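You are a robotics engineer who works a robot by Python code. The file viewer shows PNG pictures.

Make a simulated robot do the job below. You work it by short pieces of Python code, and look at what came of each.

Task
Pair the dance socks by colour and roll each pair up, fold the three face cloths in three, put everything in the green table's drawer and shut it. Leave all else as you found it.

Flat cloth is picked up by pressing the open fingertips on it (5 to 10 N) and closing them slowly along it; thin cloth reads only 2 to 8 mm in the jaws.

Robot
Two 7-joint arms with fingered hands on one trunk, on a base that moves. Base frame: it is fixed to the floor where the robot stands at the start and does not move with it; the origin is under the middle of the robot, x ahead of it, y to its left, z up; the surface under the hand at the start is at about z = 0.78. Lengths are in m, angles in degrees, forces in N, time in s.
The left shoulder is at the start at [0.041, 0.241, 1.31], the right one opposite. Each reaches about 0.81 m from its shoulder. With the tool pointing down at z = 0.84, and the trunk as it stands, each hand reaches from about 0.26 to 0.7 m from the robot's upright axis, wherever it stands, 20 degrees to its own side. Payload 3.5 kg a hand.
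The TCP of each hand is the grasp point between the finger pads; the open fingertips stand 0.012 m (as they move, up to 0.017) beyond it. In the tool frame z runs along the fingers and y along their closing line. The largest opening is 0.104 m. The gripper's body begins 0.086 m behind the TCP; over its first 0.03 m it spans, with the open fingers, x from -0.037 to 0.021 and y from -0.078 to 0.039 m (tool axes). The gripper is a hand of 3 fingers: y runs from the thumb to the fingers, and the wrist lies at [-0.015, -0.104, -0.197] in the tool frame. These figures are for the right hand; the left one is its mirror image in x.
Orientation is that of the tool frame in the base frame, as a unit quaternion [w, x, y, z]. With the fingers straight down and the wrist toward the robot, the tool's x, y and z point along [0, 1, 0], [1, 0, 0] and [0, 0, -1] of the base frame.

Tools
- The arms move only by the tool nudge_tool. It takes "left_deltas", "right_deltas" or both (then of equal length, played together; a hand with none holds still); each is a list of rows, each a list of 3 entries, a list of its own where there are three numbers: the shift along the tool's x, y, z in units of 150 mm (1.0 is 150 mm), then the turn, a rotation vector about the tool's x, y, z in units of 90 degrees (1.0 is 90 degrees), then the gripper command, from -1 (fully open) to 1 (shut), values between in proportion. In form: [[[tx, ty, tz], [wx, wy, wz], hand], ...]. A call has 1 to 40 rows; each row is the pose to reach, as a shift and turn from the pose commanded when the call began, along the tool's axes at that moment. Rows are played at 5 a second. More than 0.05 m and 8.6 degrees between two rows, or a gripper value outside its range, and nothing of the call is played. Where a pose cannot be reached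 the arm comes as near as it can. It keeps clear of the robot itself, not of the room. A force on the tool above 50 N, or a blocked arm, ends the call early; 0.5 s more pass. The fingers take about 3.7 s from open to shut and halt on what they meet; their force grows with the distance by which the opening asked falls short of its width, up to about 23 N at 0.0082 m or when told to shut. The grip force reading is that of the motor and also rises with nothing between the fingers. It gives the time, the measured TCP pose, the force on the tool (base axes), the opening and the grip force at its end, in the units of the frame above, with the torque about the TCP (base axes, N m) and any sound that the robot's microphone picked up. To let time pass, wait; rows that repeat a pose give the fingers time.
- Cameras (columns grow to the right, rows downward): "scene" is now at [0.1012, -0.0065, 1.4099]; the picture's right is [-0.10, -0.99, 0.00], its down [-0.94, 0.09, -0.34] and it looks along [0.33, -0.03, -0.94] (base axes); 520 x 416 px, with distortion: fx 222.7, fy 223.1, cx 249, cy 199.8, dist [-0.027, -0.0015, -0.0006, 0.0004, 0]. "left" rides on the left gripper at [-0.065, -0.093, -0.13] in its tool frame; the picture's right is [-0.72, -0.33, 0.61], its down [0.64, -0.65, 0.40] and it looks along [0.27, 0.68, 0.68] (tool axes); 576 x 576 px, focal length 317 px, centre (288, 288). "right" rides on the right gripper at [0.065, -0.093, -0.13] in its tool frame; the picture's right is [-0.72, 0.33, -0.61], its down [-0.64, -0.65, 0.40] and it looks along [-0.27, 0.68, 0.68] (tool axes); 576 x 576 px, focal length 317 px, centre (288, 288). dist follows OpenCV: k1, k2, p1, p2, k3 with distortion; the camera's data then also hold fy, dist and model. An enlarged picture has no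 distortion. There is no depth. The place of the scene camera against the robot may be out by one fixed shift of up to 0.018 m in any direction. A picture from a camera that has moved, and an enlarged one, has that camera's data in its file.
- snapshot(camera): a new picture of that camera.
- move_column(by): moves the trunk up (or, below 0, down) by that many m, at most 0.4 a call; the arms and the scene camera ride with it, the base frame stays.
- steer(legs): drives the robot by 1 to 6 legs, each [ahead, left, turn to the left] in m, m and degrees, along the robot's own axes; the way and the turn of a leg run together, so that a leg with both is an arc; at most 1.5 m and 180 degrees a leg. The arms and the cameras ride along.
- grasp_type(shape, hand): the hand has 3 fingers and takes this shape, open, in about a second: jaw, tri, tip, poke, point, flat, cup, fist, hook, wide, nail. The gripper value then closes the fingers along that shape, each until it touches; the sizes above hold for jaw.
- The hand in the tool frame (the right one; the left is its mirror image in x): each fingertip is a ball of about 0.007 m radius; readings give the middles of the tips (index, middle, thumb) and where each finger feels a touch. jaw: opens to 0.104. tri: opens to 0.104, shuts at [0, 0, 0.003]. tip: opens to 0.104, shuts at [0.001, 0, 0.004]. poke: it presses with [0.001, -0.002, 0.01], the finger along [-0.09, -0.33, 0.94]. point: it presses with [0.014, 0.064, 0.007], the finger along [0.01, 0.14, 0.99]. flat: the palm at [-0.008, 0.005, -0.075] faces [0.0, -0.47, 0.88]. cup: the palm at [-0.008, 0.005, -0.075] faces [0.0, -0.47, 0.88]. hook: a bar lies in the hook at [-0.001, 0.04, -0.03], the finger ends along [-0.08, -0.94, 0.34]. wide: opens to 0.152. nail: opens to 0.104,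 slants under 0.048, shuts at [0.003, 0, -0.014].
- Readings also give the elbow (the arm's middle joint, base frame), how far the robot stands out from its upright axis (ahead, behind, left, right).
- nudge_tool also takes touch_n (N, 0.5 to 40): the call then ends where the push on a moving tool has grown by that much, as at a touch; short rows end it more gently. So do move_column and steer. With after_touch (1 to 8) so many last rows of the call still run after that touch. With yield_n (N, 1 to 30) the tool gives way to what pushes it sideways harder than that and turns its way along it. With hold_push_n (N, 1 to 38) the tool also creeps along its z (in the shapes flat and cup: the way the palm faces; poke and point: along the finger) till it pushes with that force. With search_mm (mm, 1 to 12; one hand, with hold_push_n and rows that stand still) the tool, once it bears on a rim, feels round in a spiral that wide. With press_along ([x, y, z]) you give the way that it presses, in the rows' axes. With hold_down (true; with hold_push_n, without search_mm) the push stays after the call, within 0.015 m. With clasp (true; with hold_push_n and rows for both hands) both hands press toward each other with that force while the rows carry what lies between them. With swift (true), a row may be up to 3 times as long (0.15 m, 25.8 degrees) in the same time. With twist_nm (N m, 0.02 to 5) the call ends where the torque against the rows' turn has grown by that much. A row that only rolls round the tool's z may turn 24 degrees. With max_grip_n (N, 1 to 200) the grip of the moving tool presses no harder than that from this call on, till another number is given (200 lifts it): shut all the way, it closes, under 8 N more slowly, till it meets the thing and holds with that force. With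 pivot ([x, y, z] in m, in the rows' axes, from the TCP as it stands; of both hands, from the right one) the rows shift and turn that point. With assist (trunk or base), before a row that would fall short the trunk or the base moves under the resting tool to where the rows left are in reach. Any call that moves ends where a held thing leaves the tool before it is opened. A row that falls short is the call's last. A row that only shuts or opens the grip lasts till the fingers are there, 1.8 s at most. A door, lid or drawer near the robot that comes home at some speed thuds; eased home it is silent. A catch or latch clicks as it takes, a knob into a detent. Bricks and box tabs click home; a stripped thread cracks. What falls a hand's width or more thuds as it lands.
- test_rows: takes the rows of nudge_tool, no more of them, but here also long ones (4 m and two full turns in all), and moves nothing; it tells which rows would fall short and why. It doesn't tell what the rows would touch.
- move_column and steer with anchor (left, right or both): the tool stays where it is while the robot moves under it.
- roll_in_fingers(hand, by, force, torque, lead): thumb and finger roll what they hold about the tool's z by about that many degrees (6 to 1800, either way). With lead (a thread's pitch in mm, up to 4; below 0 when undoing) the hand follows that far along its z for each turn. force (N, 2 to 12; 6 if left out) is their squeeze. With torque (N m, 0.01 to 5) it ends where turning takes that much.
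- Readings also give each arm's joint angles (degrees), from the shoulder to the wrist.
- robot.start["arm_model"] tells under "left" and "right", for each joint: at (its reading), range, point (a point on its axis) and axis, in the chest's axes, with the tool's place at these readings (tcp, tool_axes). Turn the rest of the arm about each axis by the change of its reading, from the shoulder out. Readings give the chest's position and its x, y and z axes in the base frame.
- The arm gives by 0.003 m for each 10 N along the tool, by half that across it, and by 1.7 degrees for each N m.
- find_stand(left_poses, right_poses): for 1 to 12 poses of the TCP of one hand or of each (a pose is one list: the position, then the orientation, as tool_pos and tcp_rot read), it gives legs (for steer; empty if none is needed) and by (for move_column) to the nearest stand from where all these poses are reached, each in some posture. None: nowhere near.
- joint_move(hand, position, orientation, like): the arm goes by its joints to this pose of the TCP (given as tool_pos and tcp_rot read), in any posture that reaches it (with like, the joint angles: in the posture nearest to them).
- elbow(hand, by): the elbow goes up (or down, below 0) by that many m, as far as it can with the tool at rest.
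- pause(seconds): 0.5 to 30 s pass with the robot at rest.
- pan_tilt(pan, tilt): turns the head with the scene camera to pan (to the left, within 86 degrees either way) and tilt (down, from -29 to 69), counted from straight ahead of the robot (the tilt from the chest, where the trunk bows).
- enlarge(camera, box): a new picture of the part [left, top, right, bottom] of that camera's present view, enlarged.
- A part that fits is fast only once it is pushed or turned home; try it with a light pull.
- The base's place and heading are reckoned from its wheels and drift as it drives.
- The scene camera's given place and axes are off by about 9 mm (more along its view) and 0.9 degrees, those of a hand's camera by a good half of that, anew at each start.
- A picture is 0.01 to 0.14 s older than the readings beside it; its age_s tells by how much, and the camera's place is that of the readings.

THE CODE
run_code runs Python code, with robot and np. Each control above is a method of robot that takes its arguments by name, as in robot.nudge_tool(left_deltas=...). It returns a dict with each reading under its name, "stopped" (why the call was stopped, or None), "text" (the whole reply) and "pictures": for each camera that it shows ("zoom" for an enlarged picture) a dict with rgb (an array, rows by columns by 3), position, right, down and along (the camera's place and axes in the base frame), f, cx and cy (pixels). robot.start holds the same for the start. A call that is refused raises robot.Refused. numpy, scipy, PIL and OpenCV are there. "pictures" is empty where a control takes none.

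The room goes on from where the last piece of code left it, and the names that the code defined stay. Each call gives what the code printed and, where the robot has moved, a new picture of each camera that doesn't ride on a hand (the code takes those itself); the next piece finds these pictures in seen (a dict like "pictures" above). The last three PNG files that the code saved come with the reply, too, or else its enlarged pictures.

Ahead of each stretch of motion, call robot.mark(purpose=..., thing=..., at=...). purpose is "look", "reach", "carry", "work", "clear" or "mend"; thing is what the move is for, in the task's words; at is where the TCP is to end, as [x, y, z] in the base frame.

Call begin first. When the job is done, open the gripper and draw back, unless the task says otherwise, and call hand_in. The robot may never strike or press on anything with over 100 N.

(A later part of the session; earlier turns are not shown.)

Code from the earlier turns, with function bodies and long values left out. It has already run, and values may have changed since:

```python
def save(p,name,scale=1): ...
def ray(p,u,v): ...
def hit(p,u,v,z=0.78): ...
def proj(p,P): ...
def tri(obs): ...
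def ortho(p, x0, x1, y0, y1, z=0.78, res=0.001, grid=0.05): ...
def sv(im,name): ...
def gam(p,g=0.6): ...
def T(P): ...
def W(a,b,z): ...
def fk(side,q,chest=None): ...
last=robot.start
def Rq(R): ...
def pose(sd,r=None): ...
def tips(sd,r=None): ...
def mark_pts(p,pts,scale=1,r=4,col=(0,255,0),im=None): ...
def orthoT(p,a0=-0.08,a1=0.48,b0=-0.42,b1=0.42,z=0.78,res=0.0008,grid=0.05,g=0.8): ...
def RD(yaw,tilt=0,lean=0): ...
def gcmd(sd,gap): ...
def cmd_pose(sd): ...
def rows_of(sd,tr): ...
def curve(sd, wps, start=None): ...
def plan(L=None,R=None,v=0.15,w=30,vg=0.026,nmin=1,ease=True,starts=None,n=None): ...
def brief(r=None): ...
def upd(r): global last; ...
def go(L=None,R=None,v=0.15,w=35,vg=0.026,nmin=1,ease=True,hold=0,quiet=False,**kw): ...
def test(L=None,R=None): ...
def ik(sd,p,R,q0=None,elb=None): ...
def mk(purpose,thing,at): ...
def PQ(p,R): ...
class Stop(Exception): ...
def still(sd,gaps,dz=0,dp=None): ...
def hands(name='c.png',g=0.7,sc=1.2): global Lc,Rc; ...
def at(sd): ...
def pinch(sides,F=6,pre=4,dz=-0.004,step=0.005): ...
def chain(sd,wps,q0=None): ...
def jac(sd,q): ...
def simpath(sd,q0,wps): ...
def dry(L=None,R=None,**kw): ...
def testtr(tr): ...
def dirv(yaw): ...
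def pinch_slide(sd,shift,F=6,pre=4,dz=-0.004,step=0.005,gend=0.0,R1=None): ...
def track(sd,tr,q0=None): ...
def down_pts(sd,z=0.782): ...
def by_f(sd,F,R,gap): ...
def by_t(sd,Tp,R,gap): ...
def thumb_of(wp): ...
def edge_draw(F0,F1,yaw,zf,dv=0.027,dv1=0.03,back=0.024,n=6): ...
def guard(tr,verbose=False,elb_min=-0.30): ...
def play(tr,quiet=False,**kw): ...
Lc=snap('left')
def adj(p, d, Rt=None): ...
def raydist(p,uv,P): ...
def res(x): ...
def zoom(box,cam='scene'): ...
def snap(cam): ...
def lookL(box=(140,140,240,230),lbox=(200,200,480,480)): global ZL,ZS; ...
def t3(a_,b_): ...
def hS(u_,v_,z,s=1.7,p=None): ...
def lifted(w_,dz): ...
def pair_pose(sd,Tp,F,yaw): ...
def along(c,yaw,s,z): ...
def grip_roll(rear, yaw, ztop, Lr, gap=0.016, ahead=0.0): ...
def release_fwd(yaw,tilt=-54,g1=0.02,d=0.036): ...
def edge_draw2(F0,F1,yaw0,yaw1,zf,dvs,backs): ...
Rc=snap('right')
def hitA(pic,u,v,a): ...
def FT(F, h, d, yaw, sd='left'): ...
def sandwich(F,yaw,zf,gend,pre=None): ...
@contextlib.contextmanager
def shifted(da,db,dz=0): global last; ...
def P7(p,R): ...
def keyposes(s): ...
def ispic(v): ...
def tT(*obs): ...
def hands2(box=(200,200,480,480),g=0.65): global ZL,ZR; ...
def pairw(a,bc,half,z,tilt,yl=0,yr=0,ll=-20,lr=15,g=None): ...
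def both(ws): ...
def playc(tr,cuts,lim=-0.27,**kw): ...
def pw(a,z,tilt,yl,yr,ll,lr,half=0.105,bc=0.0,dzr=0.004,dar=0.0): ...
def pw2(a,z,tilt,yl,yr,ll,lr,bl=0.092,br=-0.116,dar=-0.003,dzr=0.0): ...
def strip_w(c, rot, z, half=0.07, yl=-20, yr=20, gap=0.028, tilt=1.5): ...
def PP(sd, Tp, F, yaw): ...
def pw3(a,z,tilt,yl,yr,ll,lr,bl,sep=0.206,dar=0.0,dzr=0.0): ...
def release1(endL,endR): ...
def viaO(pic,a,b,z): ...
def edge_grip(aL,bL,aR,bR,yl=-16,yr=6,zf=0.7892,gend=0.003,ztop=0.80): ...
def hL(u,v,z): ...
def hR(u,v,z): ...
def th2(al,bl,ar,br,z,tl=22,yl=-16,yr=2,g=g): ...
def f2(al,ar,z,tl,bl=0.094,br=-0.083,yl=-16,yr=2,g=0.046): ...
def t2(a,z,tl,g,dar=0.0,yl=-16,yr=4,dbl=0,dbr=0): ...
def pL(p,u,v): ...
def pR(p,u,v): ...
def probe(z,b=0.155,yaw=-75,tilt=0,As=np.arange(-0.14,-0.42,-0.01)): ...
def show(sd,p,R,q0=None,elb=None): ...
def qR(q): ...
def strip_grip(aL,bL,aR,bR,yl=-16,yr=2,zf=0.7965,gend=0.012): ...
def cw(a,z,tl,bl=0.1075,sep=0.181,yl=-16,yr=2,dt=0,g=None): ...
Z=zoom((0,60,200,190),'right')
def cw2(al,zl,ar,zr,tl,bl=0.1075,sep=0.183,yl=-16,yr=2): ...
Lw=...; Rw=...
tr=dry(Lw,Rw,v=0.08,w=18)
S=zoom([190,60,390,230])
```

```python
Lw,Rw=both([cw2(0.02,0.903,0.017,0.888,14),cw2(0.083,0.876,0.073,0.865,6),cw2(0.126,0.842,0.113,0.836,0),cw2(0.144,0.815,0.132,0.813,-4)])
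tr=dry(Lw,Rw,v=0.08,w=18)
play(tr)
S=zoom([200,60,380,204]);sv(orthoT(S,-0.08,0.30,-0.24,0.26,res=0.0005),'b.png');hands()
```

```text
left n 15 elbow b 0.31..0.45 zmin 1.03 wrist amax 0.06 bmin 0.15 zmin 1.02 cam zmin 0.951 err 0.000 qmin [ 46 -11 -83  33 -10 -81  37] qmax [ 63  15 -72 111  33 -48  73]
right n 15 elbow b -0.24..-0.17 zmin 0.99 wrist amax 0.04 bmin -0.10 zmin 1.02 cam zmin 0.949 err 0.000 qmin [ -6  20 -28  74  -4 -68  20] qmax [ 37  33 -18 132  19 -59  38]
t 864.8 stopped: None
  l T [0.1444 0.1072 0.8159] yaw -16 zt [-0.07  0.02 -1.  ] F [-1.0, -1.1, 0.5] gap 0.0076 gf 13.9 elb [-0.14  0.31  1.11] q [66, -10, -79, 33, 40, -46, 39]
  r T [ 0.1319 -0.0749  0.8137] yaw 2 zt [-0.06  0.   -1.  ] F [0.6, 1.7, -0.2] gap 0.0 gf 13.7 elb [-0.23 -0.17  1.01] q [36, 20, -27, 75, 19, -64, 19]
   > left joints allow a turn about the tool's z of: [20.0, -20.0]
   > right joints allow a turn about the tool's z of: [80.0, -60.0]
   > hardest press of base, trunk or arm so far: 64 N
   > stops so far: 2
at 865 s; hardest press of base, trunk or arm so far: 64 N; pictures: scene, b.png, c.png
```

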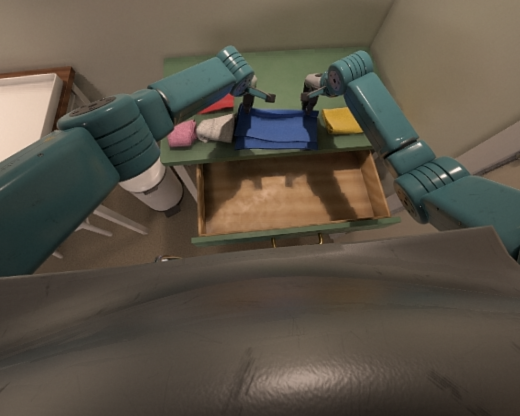

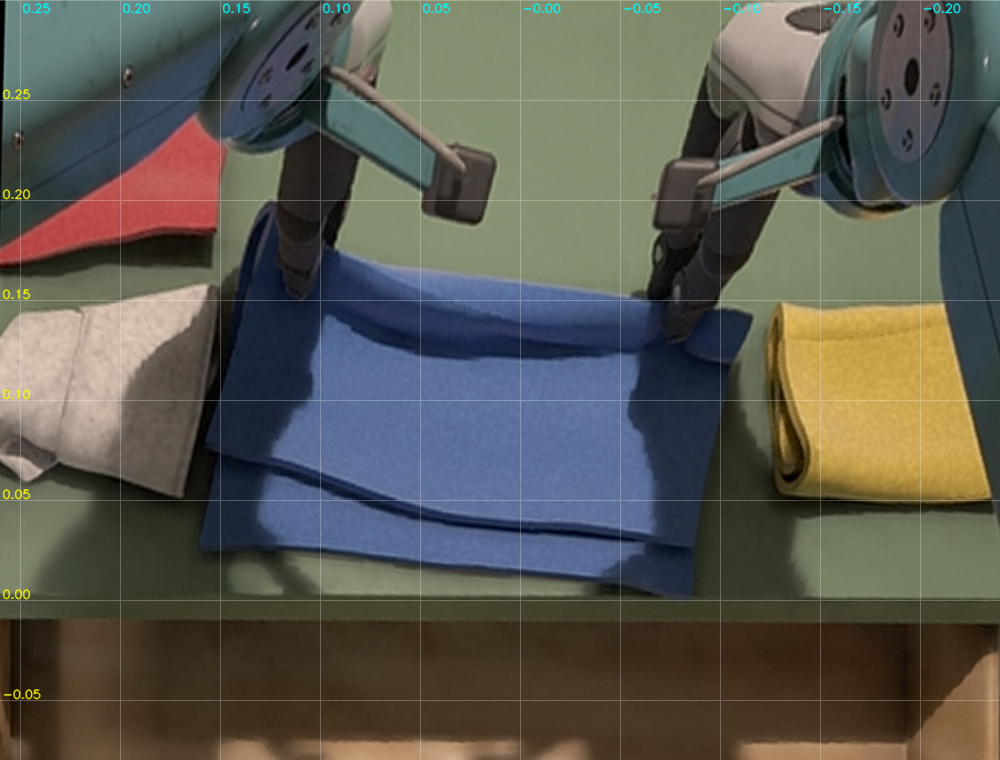

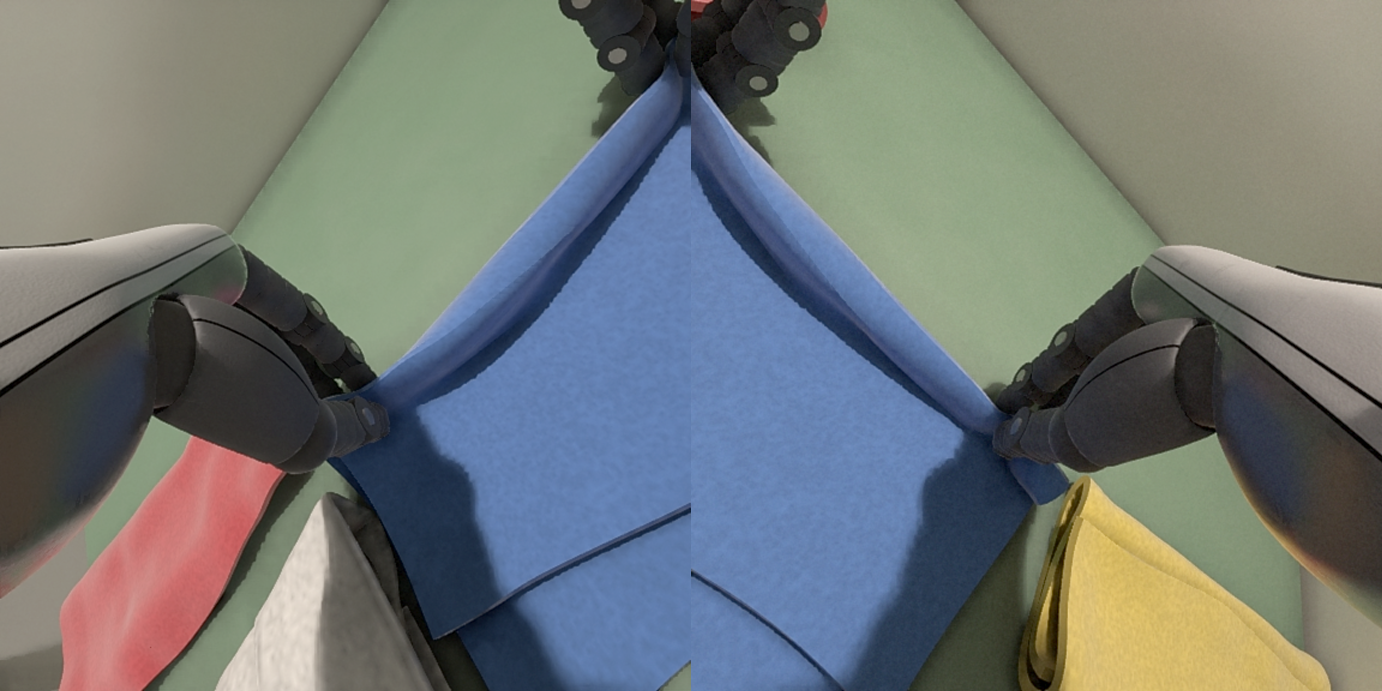

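```python
tl_,tr_=T(tips('left')[2]),T(tips('right')[2]);print(tl_,tr_)
Lw=[by_t('left',W(tl_[0]+0.002,tl_[1],0.809),RD(-16,4),0.022),by_t('left',W(tl_[0]+0.004,tl_[1],0.806),RD(-16,12),0.036),by_t('left',W(tl_[0]-0.004,tl_[1],0.832),RD(-16,16),0.044),FT(W(0.055,0.128,0.835),0.064,0.022,-16,'left')]
Rw=[by_t('right',W(tr_[0]+0.003,tr_[1],0.807),RD(2,4),0.02),by_t('right',W(tr_[0]+0.010,tr_[1],0.802),RD(2,12),0.036),by_t('right',W(tr_[0]+0.002,tr_[1],0.832),RD(2,16),0.044),FT(W(0.038,-0.057,0.835),0.064,0.022,2,'right')]
tr=dry(Lw,Rw,v=[0.05,0.05,0.07,0.11],w=22)
mk('mend','blue face cloth',Rw[-1][0])
playc(tr,[10],lim=-0.26)
S=zoom([200,60,380,204]);sv(orthoT(S,-0.08,0.30,-0.24,0.26,res=0.0005),'b.png');hands()
sv(np.hstack([orthoT(Lc,-0.03,0.2,-0.16,0.2,z=0.784,res=0.0006),orthoT(Rc,-0.03,0.2,-0.16,0.2,z=0.784,res=0.0006)]),'a.png')
```

```text
[0.13639922 0.10746252 0.81412446] [ 0.12150898 -0.07540172  0.81144422]
left n 18 elbow b 0.32..0.46 zmin 1.03 wrist amax 0.06 bmin 0.15 zmin 0.98 cam zmin 0.920 err 0.000 qmin [ 48 -10 -87  34 -11 -64  40] qmax [ 65  18 -80  96  39 -38  80]
right n 18 elbow b -0.20..-0.17 zmin 0.97 wrist amax 0.04 bmin -0.09 zmin 0.98 cam zmin 0.918 err 0.000 qmin [ -3  19 -27  75  -9 -63  20] qmax [ 36  24 -20 115  19 -46  35]
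elbow -0.181 [28, 21, -24, 84, 8, -48, 25]
elbow -0.199 [-2, 24, -21, 115, -10, -49, 36]
t 869.9 stopped: None
  l T [0.0231 0.1344 0.8278] yaw -16 zt [ 0.31 -0.1  -0.95] F [0.3, 0.8, -0.1] gap 0.0508 gf 0.1 elb [-0.2   0.46  1.03] q [48, 18, -87, 96, -11, -64, 81]
  r T [ 0.0057 -0.0556  0.8278] yaw 2 zt [ 0.33  0.01 -0.95] F [0.1, 0.7, -1.2] gap 0.0514 gf 0.1 elb [-0.41 -0.2   0.97] q [-2, 24, -21, 115, -10, -49, 36]
   > left joints allow a turn about the tool's z of: [190.0, -80.0]
   > right joints allow a turn about the tool's z of: [30.0, -290.0]
   > hardest press of base, trunk or arm so far: 64 N
   > stops so far: 2
at 870 s; hardest press of base, trunk or arm so far: 64 N; pictures: scene, b.png, c.png, a.png
```

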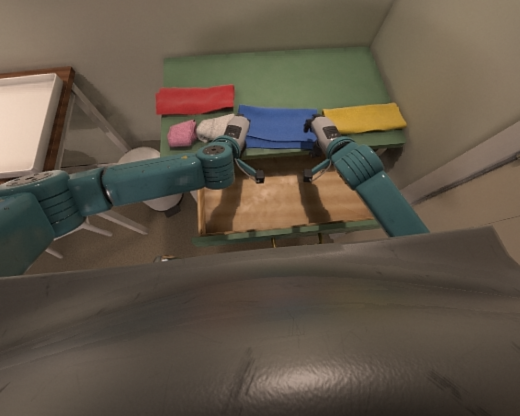

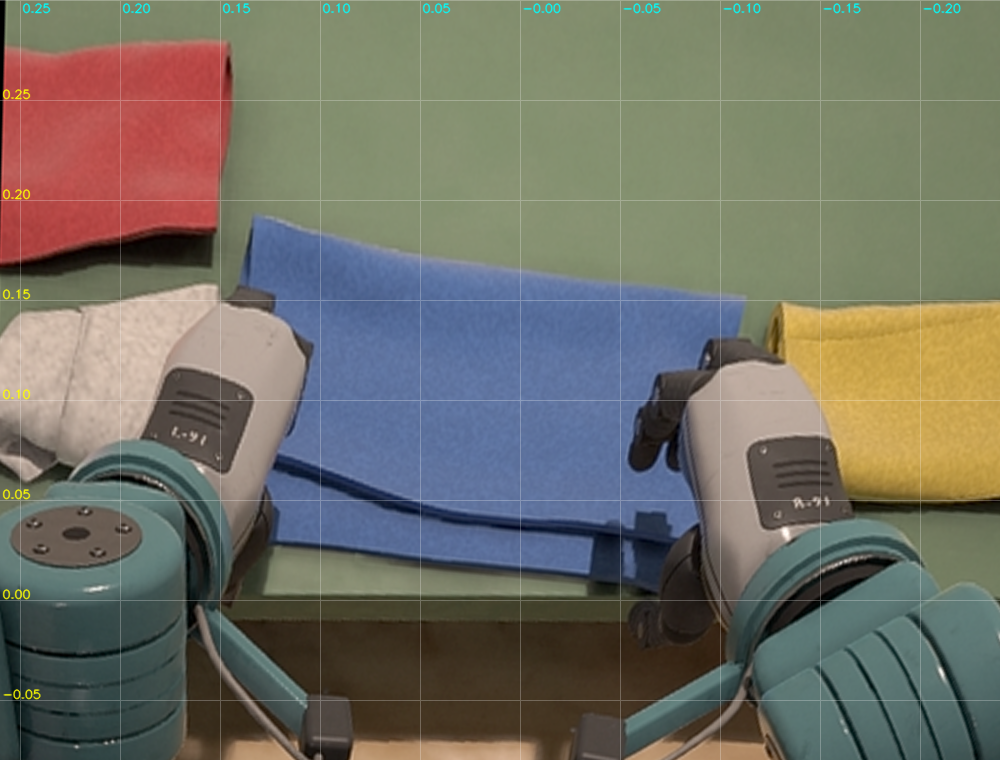

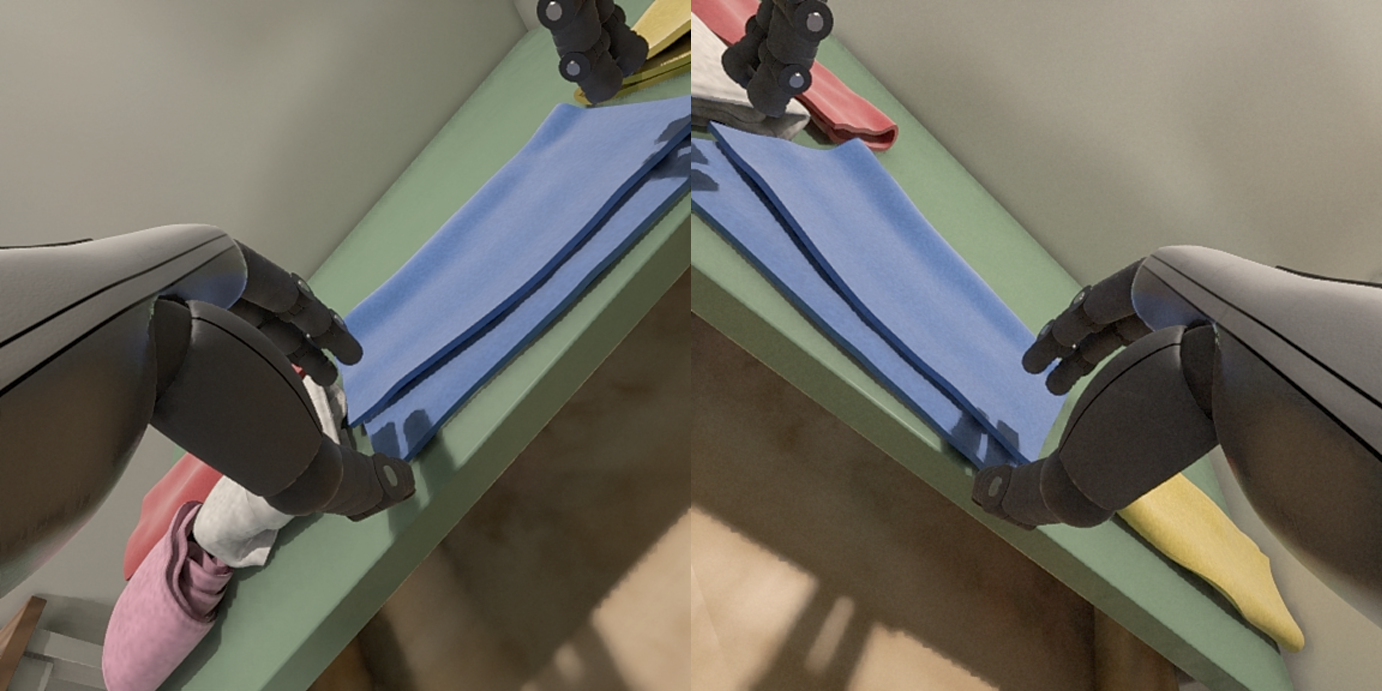

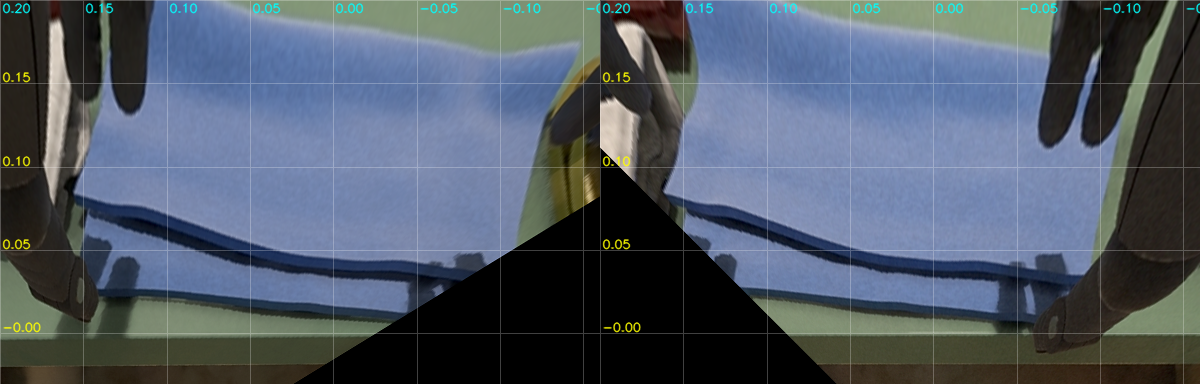

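```python
zf=0.7890
eg=edge_grip(0.053,0.111,0.030,-0.077,yl=-16,yr=2,zf=zf)
Lw=[FT(W(0.053,0.128,0.802),0.070,0.020,-16,'left'),FT(W(0.053,0.128,zf),0.070,0.020,-16,'left'),FT(W(0.026,0.119,zf),0.064,0.032,-16,'left')]+eg['left'][3:]
Rw=[FT(W(0.030,-0.060,0.802),0.064,0.030,2,'right'),FT(W(0.030,-0.060,zf),0.064,0.032,2,'right'),FT(W(0.017,-0.069,zf),0.060,0.034,2,'right')]+eg['right'][3:]
tr=dry(Lw[:4],Rw[:4],v=[0.07,0.03,0.04,0.04],w=25)
mk('reach','blue face cloth',Rw[-1][0])
playc(tr,[8],lim=-0.27)
S=zoom([200,90,380,210]);sv(orthoT(S,-0.08,0.2,-0.18,0.20,z=0.783,res=0.0004),'b.png');hands2()
```

```text
left n 12 elbow b 0.44..0.46 zmin 0.99 wrist amax -0.13 bmin 0.19 zmin 0.87 cam zmin 0.823 err 0.000 qmin [ 35  13 -94  83 -51 -64  81] qmax [ 48  17 -88  95 -11 -59 104]
right n 12 elbow b -0.20..-0.12 zmin 0.96 wrist amax -0.16 bmin -0.10 zmin 0.87 cam zmin 0.823 err 0.000 qmin [-17   7 -20 100 -38 -46  36] qmax [ -4  23  -4 113 -12  -4  44]
elbow -0.158 [-12, 15, -13, 104, -28, -22, 42]
elbow -0.118 [-17, 6, -4, 100, -37, -4, 43]
t 873.5 stopped: None
  l T [-0.0232  0.1165  0.774 ] yaw -16 zt [ 0.57 -0.17 -0.8 ] F [1.3, 1.8, 0.6] gap 0.0462 gf 0.1 elb [-0.25  0.44  0.99] q [35, 13, -94, 83, -50, -64, 104]
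  r T [-0.0232 -0.0755  0.7745] yaw 2 zt [ 0.6   0.02 -0.8 ] F [1.2, 1.9, 3.4] gap 0.0475 gf 0.2 elb [-0.49 -0.12  0.96] q [-17, 6, -4, 100, -37, -4, 43]
   > left joints allow a turn about the tool's z of: [120.0, -60.0]
   > right joints allow a turn about the tool's z of: [10.0, -300.0]
   > hardest press of base, trunk or arm so far: 64 N
   > stops so far: 2
at 873 s; hardest press of base, trunk or arm so far: 64 N; pictures: scene, b.png, c.png
```

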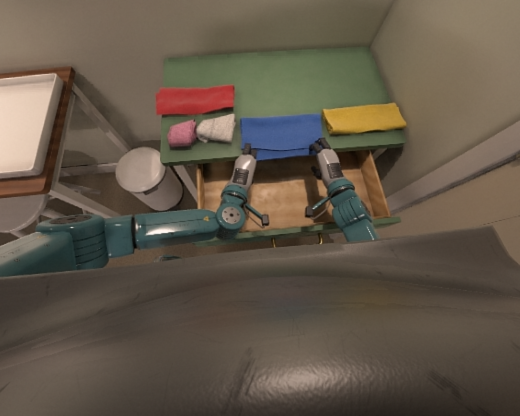

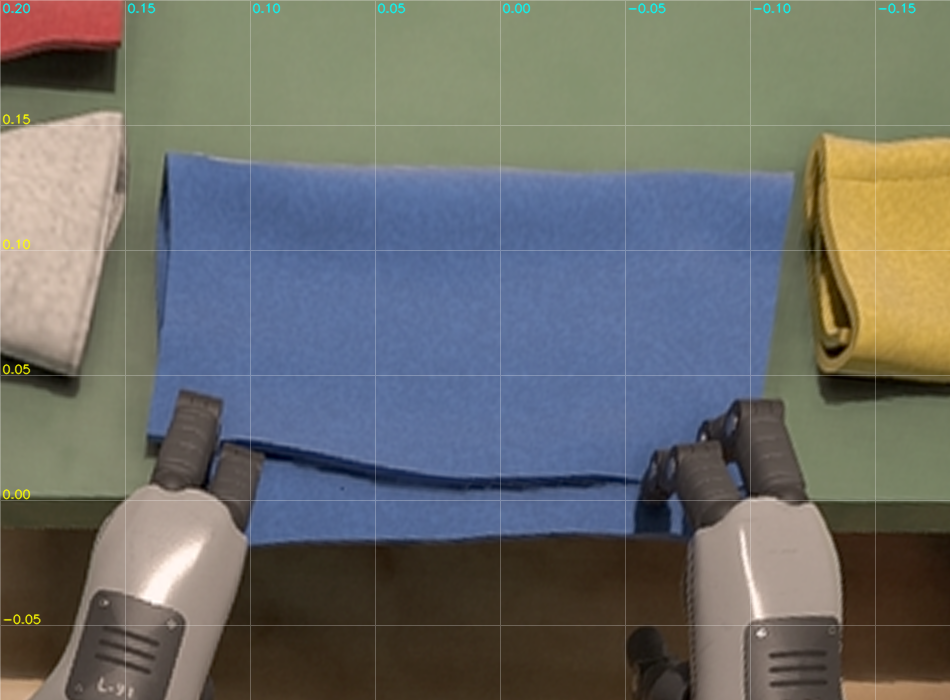

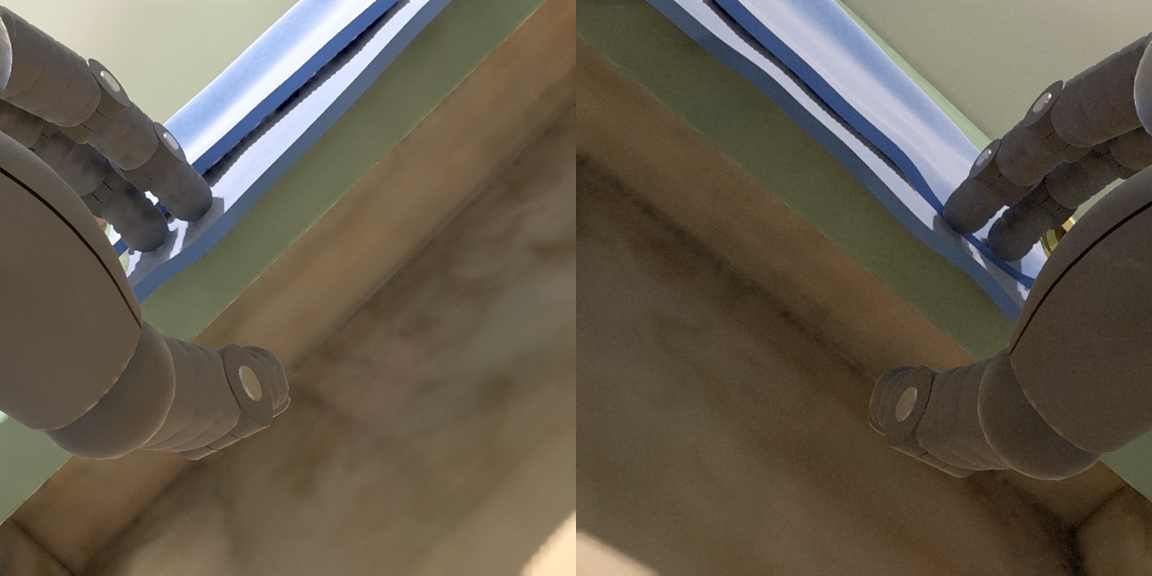

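```python
tr=dry(Lw[4:],Rw[4:],v=0.05,w=25)
for sd in tr: tr[sd]+=[tr[sd][-1]]*2
play(tr,max_grip_n=14,quiet=True);print(last['left_finger_gap'],last['right_finger_gap'])
bl,sep=0.111,0.188
Lw2,Rw2=both([pw3(-0.004,0.82,34,-16,2,0,0,bl,sep)])
mk('mend','blue face cloth',Rw2[-1][0])
play(dry(Lw2,Rw2,v=0.05,w=20))
S=zoom([200,90,380,210]);sv(orthoT(S,-0.08,0.2,-0.18,0.20,z=0.783,res=0.0004),'b.png');hands2()
```

```text
left n 11 elbow b 0.42..0.44 zmin 0.98 wrist amax -0.21 bmin 0.19 zmin 0.84 cam zmin 0.800 err 0.000 qmin [ 34  10 -97  74 -64 -67 106] qmax [ 35  13 -95  82 -52 -64 116]
right n 11 elbow b -0.11..-0.08 zmin 0.96 wrist amax -0.22 bmin -0.10 zmin 0.85 cam zmin 0.807 err 0.000 qmin [-17  -2  -2  94 -40  -2  38] qmax [-16   5   5  99 -38  11  42]
0.0 0.0
left n 5 elbow b 0.43..0.45 zmin 0.99 wrist amax -0.19 bmin 0.18 zmin 0.86 cam zmin 0.818 err 0.000 qmin [ 35  12 -95  79 -60 -65  93] qmax [ 38  15 -90  92 -40 -64 111]
right n 5 elbow b -0.17..-0.10 zmin 0.96 wrist amax -0.20 bmin -0.10 zmin 0.87 cam zmin 0.827 err 0.000 qmin [-16   3 -11  99 -39 -21  41] qmax [-14  18  -1 110 -28   1  44]
t 878.1 stopped: None
  l T [-0.0045  0.1105  0.8184] yaw -16 zt [ 0.53 -0.15 -0.83] F [0.3, -0.6, -1.2] gap 0.0 gf 14.3 elb [-0.24  0.44  1.  ] q [39, 15, -91, 92, -40, -65, 93]
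  r T [-0.0038 -0.0779  0.8189] yaw 2 zt [ 0.55  0.02 -0.83] F [0.7, 3.2, -1.3] gap 0.0 gf 13.7 elb [-0.47 -0.17  0.97] q [-14, 18, -11, 110, -27, -22, 43]
   > left joints allow a turn about the tool's z of: [120.0, -60.0]
   > right joints allow a turn about the tool's z of: [20.0, -110.0]
   > hardest press of base, trunk or arm so far: 64 N
   > stops so far: 2
at 878 s; hardest press of base, trunk or arm so far: 64 N; pictures: scene, b.png, c.png
```

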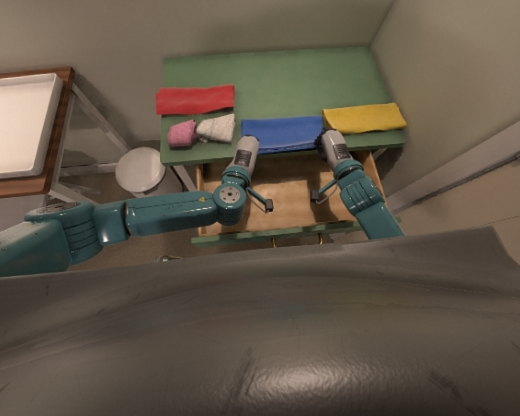

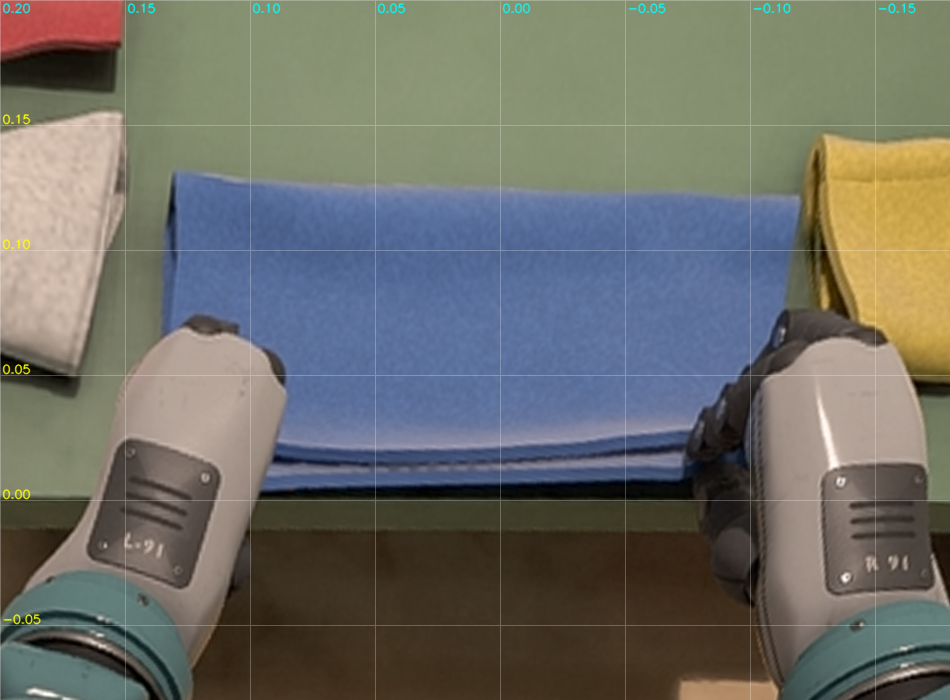

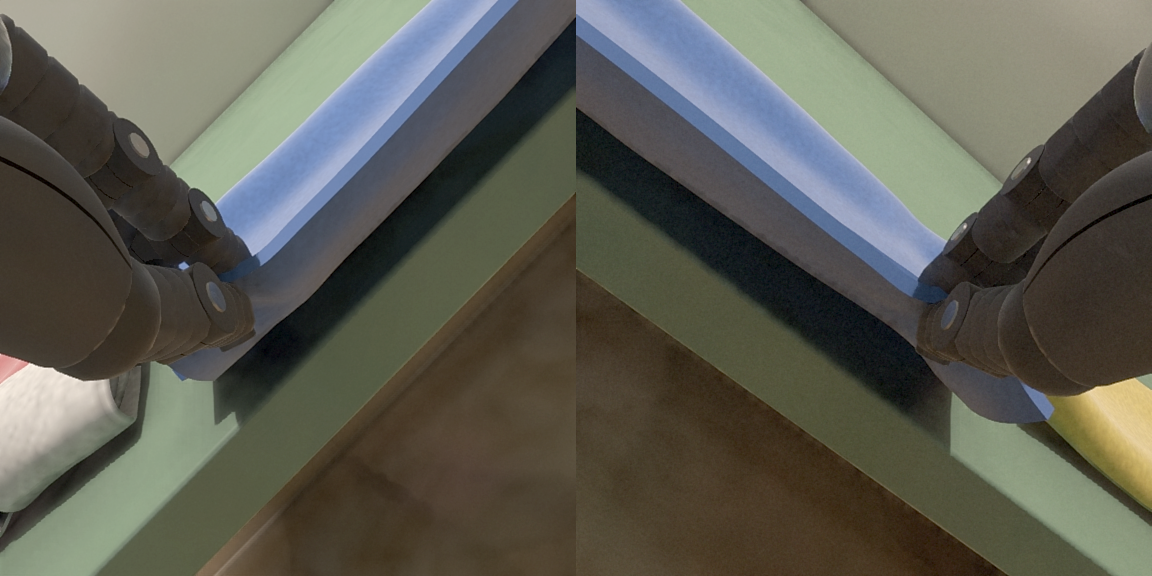

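```python
sep=0.184
ws=[pw3(0.002,0.865,24,-16,0,0,0,bl,sep),pw3(0.005,0.96,16,-16,-2,0,0,bl,sep),pw3(-0.003,1.03,10,-16,-2,0,0,bl,sep),pw3(-0.04,1.03,8,-16,-2,0,0,bl,sep),pw3(-0.045,1.008,8,-16,-2,0,0,bl,sep)]
Lw,Rw=both(ws)
tr=dry(Lw,Rw,v=[0.08,0.11,0.11,0.07,0.07],w=20);testtr(tr)
print([ (x[0].round().astype(int).tolist(),x[1].round(2).tolist()) for x in track('right',tr['right'])][::2])
```

```text
left n 16 elbow b 0.41..0.45 zmin 1.00 wrist amax -0.13 bmin 0.16 zmin 0.94 cam zmin 0.885 err 0.000 qmin [  40    8  -90   94  -36 -106   62] qmax [ 62  16 -68 121  18 -66  90]
right n 16 elbow b -0.22..-0.18 zmin 0.97 wrist amax -0.14 bmin -0.10 zmin 0.94 cam zmin 0.887 err 0.010 qmin [ -13   20  -17  112  -25 -109   30] qmax [ 25  29 -13 143  16 -26  43]
right hand would fall short: row 14, 15, 16 (row 14: joint 4 at its end (1 is at the shoulder); short by 0.006 m and 0.0 degrees; the last pose is in reach with the trunk moved by 0.05 m; with assist the robot looks for a place from which the rows are in reach)
[([-13, 20, -13, 112, -25, -26, 43], [-0.46, -0.18, 0.97]), ([-8, 25, -17, 120, -15, -44, 39], [-0.43, -0.21, 0.97]), ([-2, 27, -17, 127, -7, -59, 36], [-0.41, -0.22, 0.98]), ([5, 28, -17, 132, 0, -74, 33], [-0.37, -0.22, 0.98]), ([15, 27, -15, 136, 8, -90, 31], [-0.32, -0.22, 0.99]), ([25, 26, -14, 138, 14, -104, 30], [-0.28, -0.21, 1.0]), ([22, 27, -13, 143, 15, -108, 31], [-0.29, -0.22, 1.0]), ([19, 28, -14, 143, 15, -106, 32], [-0.3, -0.22, 0.99])]
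at 878 s; hardest press of base, trunk or arm so far: 64 N; pictures: scene
```

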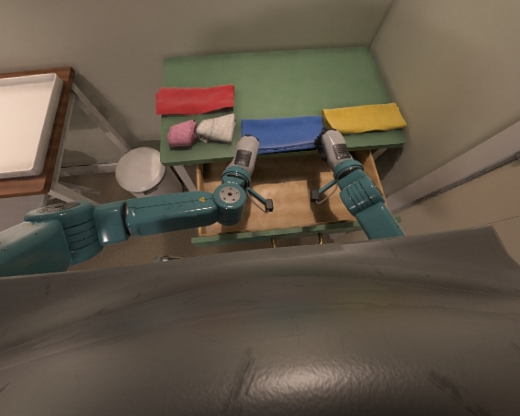

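```python
ws=[pw3(0.002,0.865,24,-16,0,0,0,bl,sep),pw3(0.004,0.96,16,-16,-2,0,0,bl,sep),pw3(-0.006,1.033,9,-16,-2,0,0,bl,sep),pw3(-0.030,1.033,6,-16,-2,0,0,bl,sep),pw3(-0.033,1.010,6,-16,-2,0,0,bl,sep)]
Lw,Rw=both(ws)
tr=dry(Lw,Rw,v=[0.08,0.11,0.11,0.05,0.06],w=20);testtr(tr)
playc(tr,[5,10],lim=-0.265)
S=zoom([190,60,390,230]);save(gam(S,0.7),'b.png',1.8);hands()
```

```text
left n 16 elbow b 0.41..0.45 zmin 1.00 wrist amax -0.13 bmin 0.16 zmin 0.94 cam zmin 0.885 err 0.000 qmin [  40    8  -90   94  -36 -105   62] qmax [ 63  16 -67 118  21 -66  90]
right n 16 elbow b -0.22..-0.18 zmin 0.97 wrist amax -0.14 bmin -0.10 zmin 0.94 cam zmin 0.887 err 0.000 qmin [ -13   20  -17  112  -25 -111   30] qmax [ 26  28 -13 142  18 -26  43]
every row is in reach
elbow -0.214 [-2, 27, -17, 127, -6, -59, 35]
elbow -0.21 [21, 26, -14, 138, 12, -100, 30]
elbow -0.21 [20, 26, -12, 141, 15, -107, 30]
t 882.8 stopped: None
  l T [-0.0326  0.1104  1.0102] yaw -16 zt [ 0.1  -0.03 -0.99] F [-0.3, -0.6, 0.6] gap 0.0 gf 14.2 elb [-0.13  0.42  1.11] q [66, 10, -75, 118, 23, -100, 70]
  r T [-0.0323 -0.0732  1.0104] yaw -2 zt [ 0.1   0.   -0.99] F [0.1, 1.4, -0.8] gap 0.0 gf 14.1 elb [-0.3  -0.21  0.99] q [20, 26, -12, 141, 15, -107, 30]
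   > left joints allow a turn about the tool's z of: [230.0, -20.0]
   > right joints allow a turn about the tool's z of: [10.0, -250.0]
   > hardest press of base, trunk or arm so far: 64 N
   > stops so far: 2
at 883 s; hardest press of base, trunk or arm so far: 64 N; pictures: scene, b.png, c.png
```

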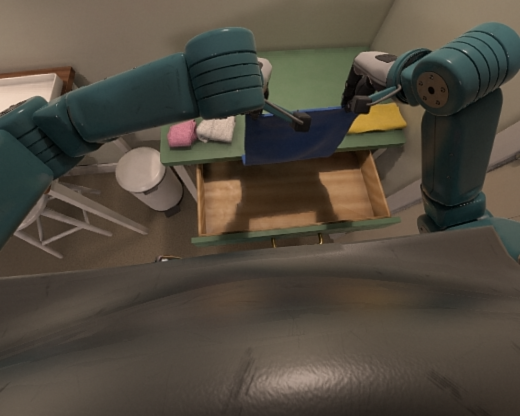

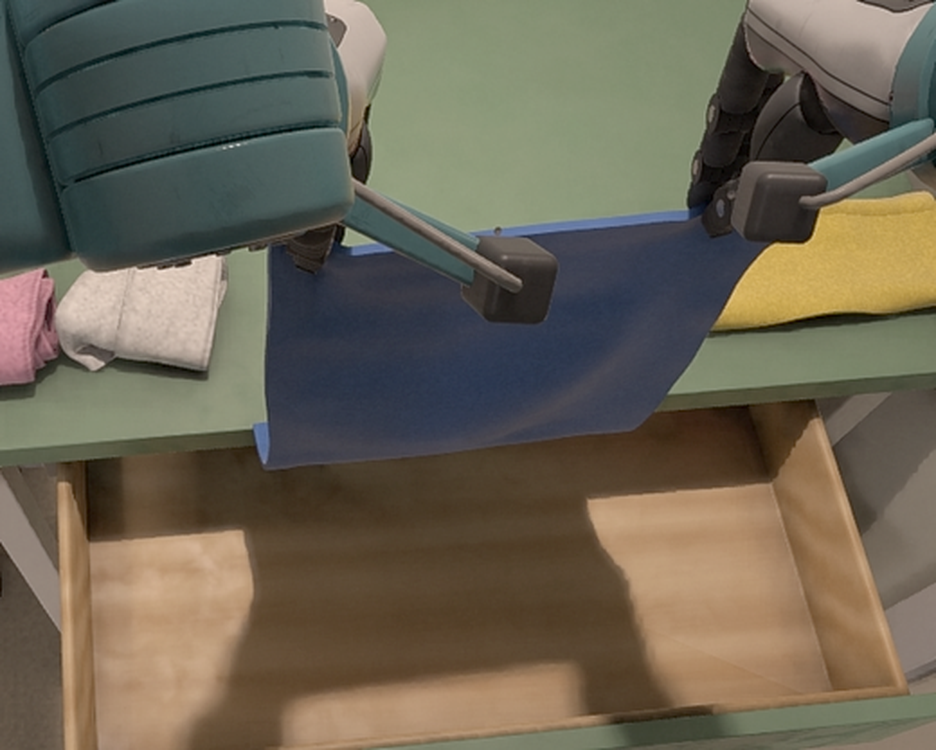

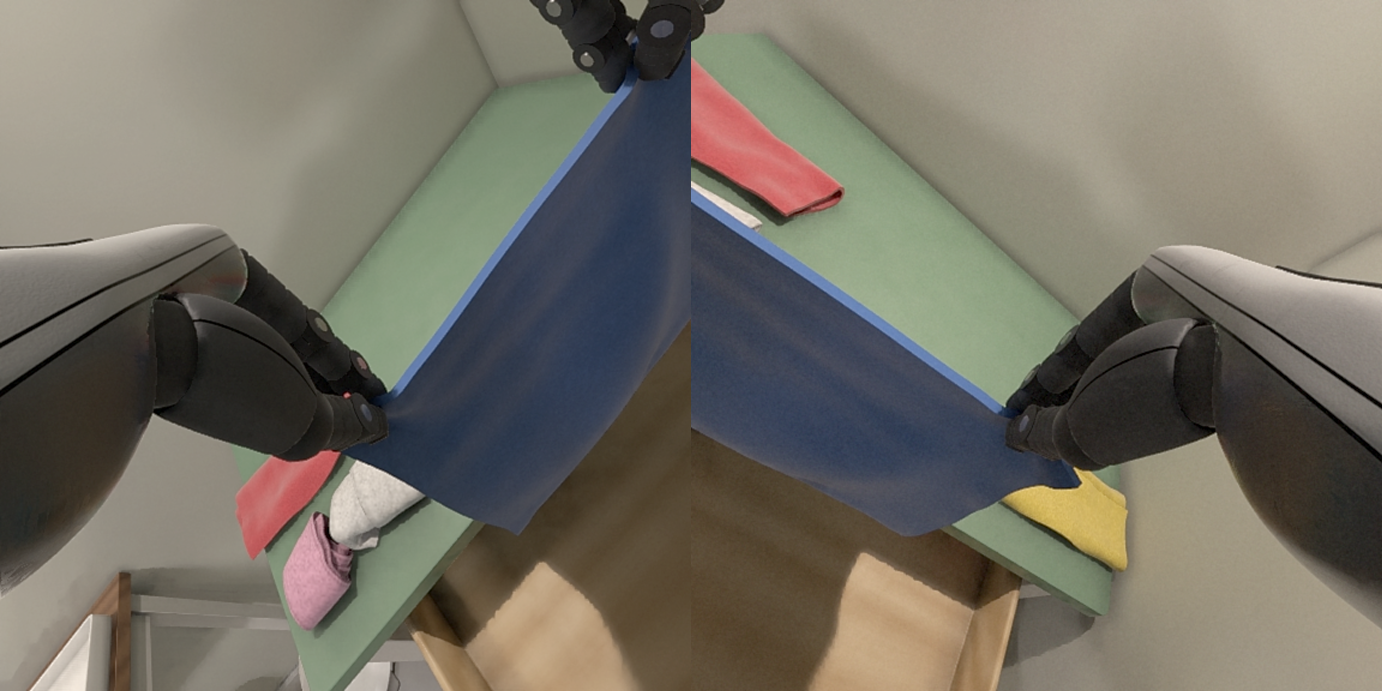

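```python
Lw,Rw=both([pw3(-0.05,0.985,7,-16,-2,0,0,bl,sep),pw3(-0.055,0.962,8,-16,-2,0,0,bl,sep)])
tr=dry(Lw,Rw,v=0.07,w=20);testtr(tr)
play(tr)
S=zoom([210,120,370,210]);save(gam(S,0.6),'b.png',1.8);hands()
```

```text
left n 5 elbow b 0.43..0.43 zmin 1.08 wrist amax -0.15 bmin 0.16 zmin 1.14 cam zmin 1.078 err 0.000 qmin [  60   11  -82  119   14 -101   71] qmax [ 65  12 -75 120  22 -97  75]
right n 5 elbow b -0.22..-0.21 zmin 0.98 wrist amax -0.16 bmin -0.08 zmin 1.14 cam zmin 1.078 err 0.001 qmin [   6   26  -14  142    8 -106   30] qmax [ 18  28 -13 144  14 -94  32]
every row is in reach
t 884.9 stopped: None
  l T [-0.0551  0.111   0.9619] yaw -16 zt [ 0.13 -0.03 -0.99] F [-0.4, -1.2, -0.2] gap 0.0 gf 13.9 elb [-0.15  0.43  1.08] q [60, 12, -81, 120, 14, -98, 74]
  r T [-0.0549 -0.0729  0.9619] yaw -2 zt [ 0.13 -0.01 -0.99] F [0.7, 1.4, -1.3] gap 0.0 gf 13.7 elb [-0.37 -0.22  0.98] q [6, 28, -14, 144, 7, -94, 32]
   > left joints allow a turn about the tool's z of: [240.0, -20.0]
   > right joints allow a turn about the tool's z of: [50.0, -260.0]
   > hardest press of base, trunk or arm so far: 64 N
   > stops so far: 2
at 885 s; hardest press of base, trunk or arm so far: 64 N; pictures: scene, b.png, c.png
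```

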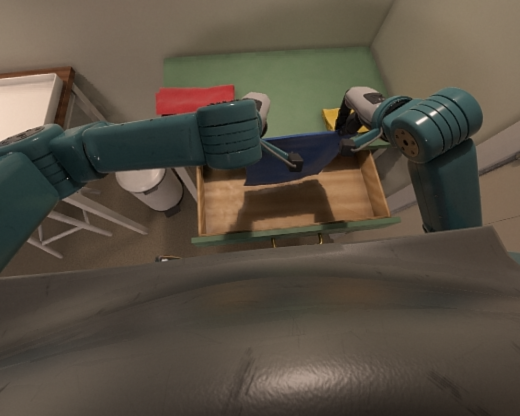

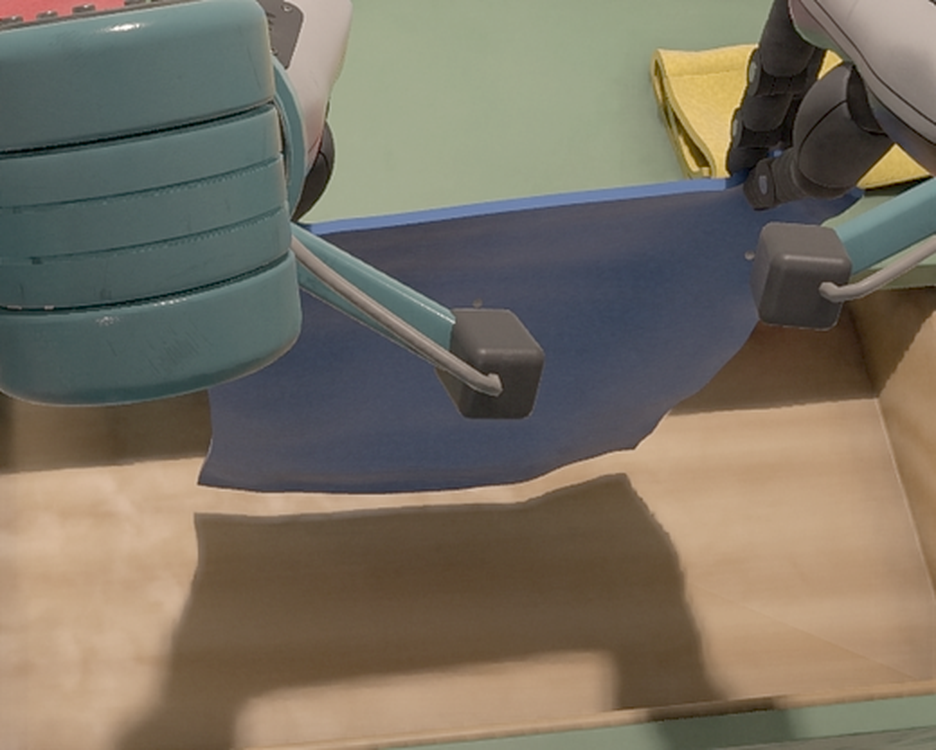

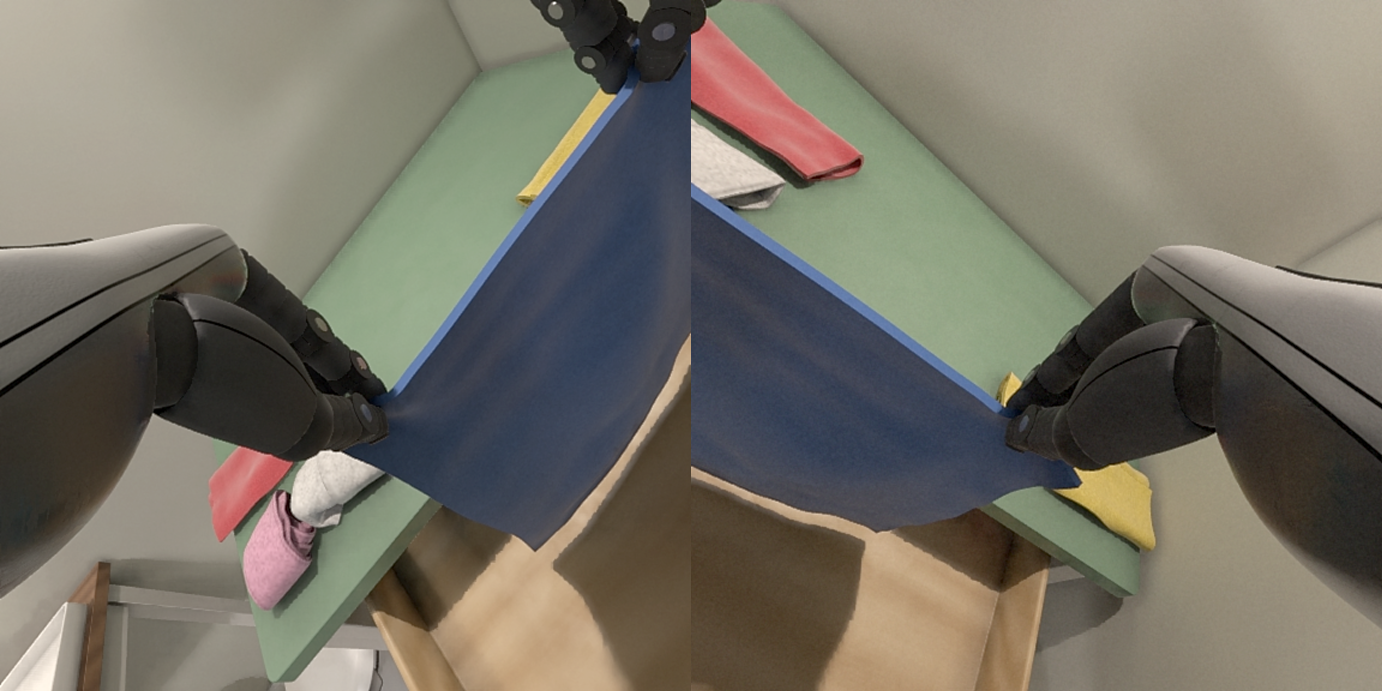

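```python
Lw,Rw=both([pw3(0.03,0.962,9,-16,-1,0,0,bl,sep),pw3(0.11,0.930,11,-16,0,0,0,bl,sep),pw3(0.180,0.897,13,-16,2,0,0,bl,sep)])
tr=dry(Lw,Rw,v=0.09,w=20);testtr(tr)
mk('work','blue face cloth',Rw[-1][0])
play(tr)
S=zoom([200,60,380,204]);sv(orthoT(S,-0.08,0.30,-0.24,0.26,res=0.0005),'b.png');hands()
```

```text
left n 15 elbow b 0.38..0.44 zmin 1.08 wrist amax 0.04 bmin 0.16 zmin 1.07 cam zmin 1.003 err 0.000 qmin [ 60   2 -81  59  15 -96  56] qmax [ 66  13 -77 118  19 -49  73]
right n 15 elbow b -0.22..-0.17 zmin 0.98 wrist amax 0.03 bmin -0.09 zmin 1.07 cam zmin 1.003 err 0.000 qmin [  7  18 -21  84   8 -94  19] qmax [ 35  28 -14 142  12 -59  31]
every row is in reach
t 890.7 stopped: None
  l T [0.1804 0.1102 0.8974] yaw -16 zt [ 0.21 -0.07 -0.97] F [0.1, 0.1, 0.2] gap 0.0 gf 14.0 elb [-0.13  0.38  1.1 ] q [66, 2, -76, 59, 19, -49, 55]
  r T [ 0.1797 -0.0726  0.8973] yaw 2 zt [ 0.23  0.01 -0.97] F [0.4, 1.2, -0.9] gap 0.0 gf 14.1 elb [-0.23 -0.17  1.01] q [35, 18, -21, 84, 12, -59, 19]
   > left joints allow a turn about the tool's z of: [30.0, -50.0]
   > right joints allow a turn about the tool's z of: [100.0, -90.0]
   > hardest press of base, trunk or arm so far: 64 N
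   > stops so far: 2
at 891 s; hardest press of base, trunk or arm so far: 64 N; pictures: scene, b.png, c.png
```

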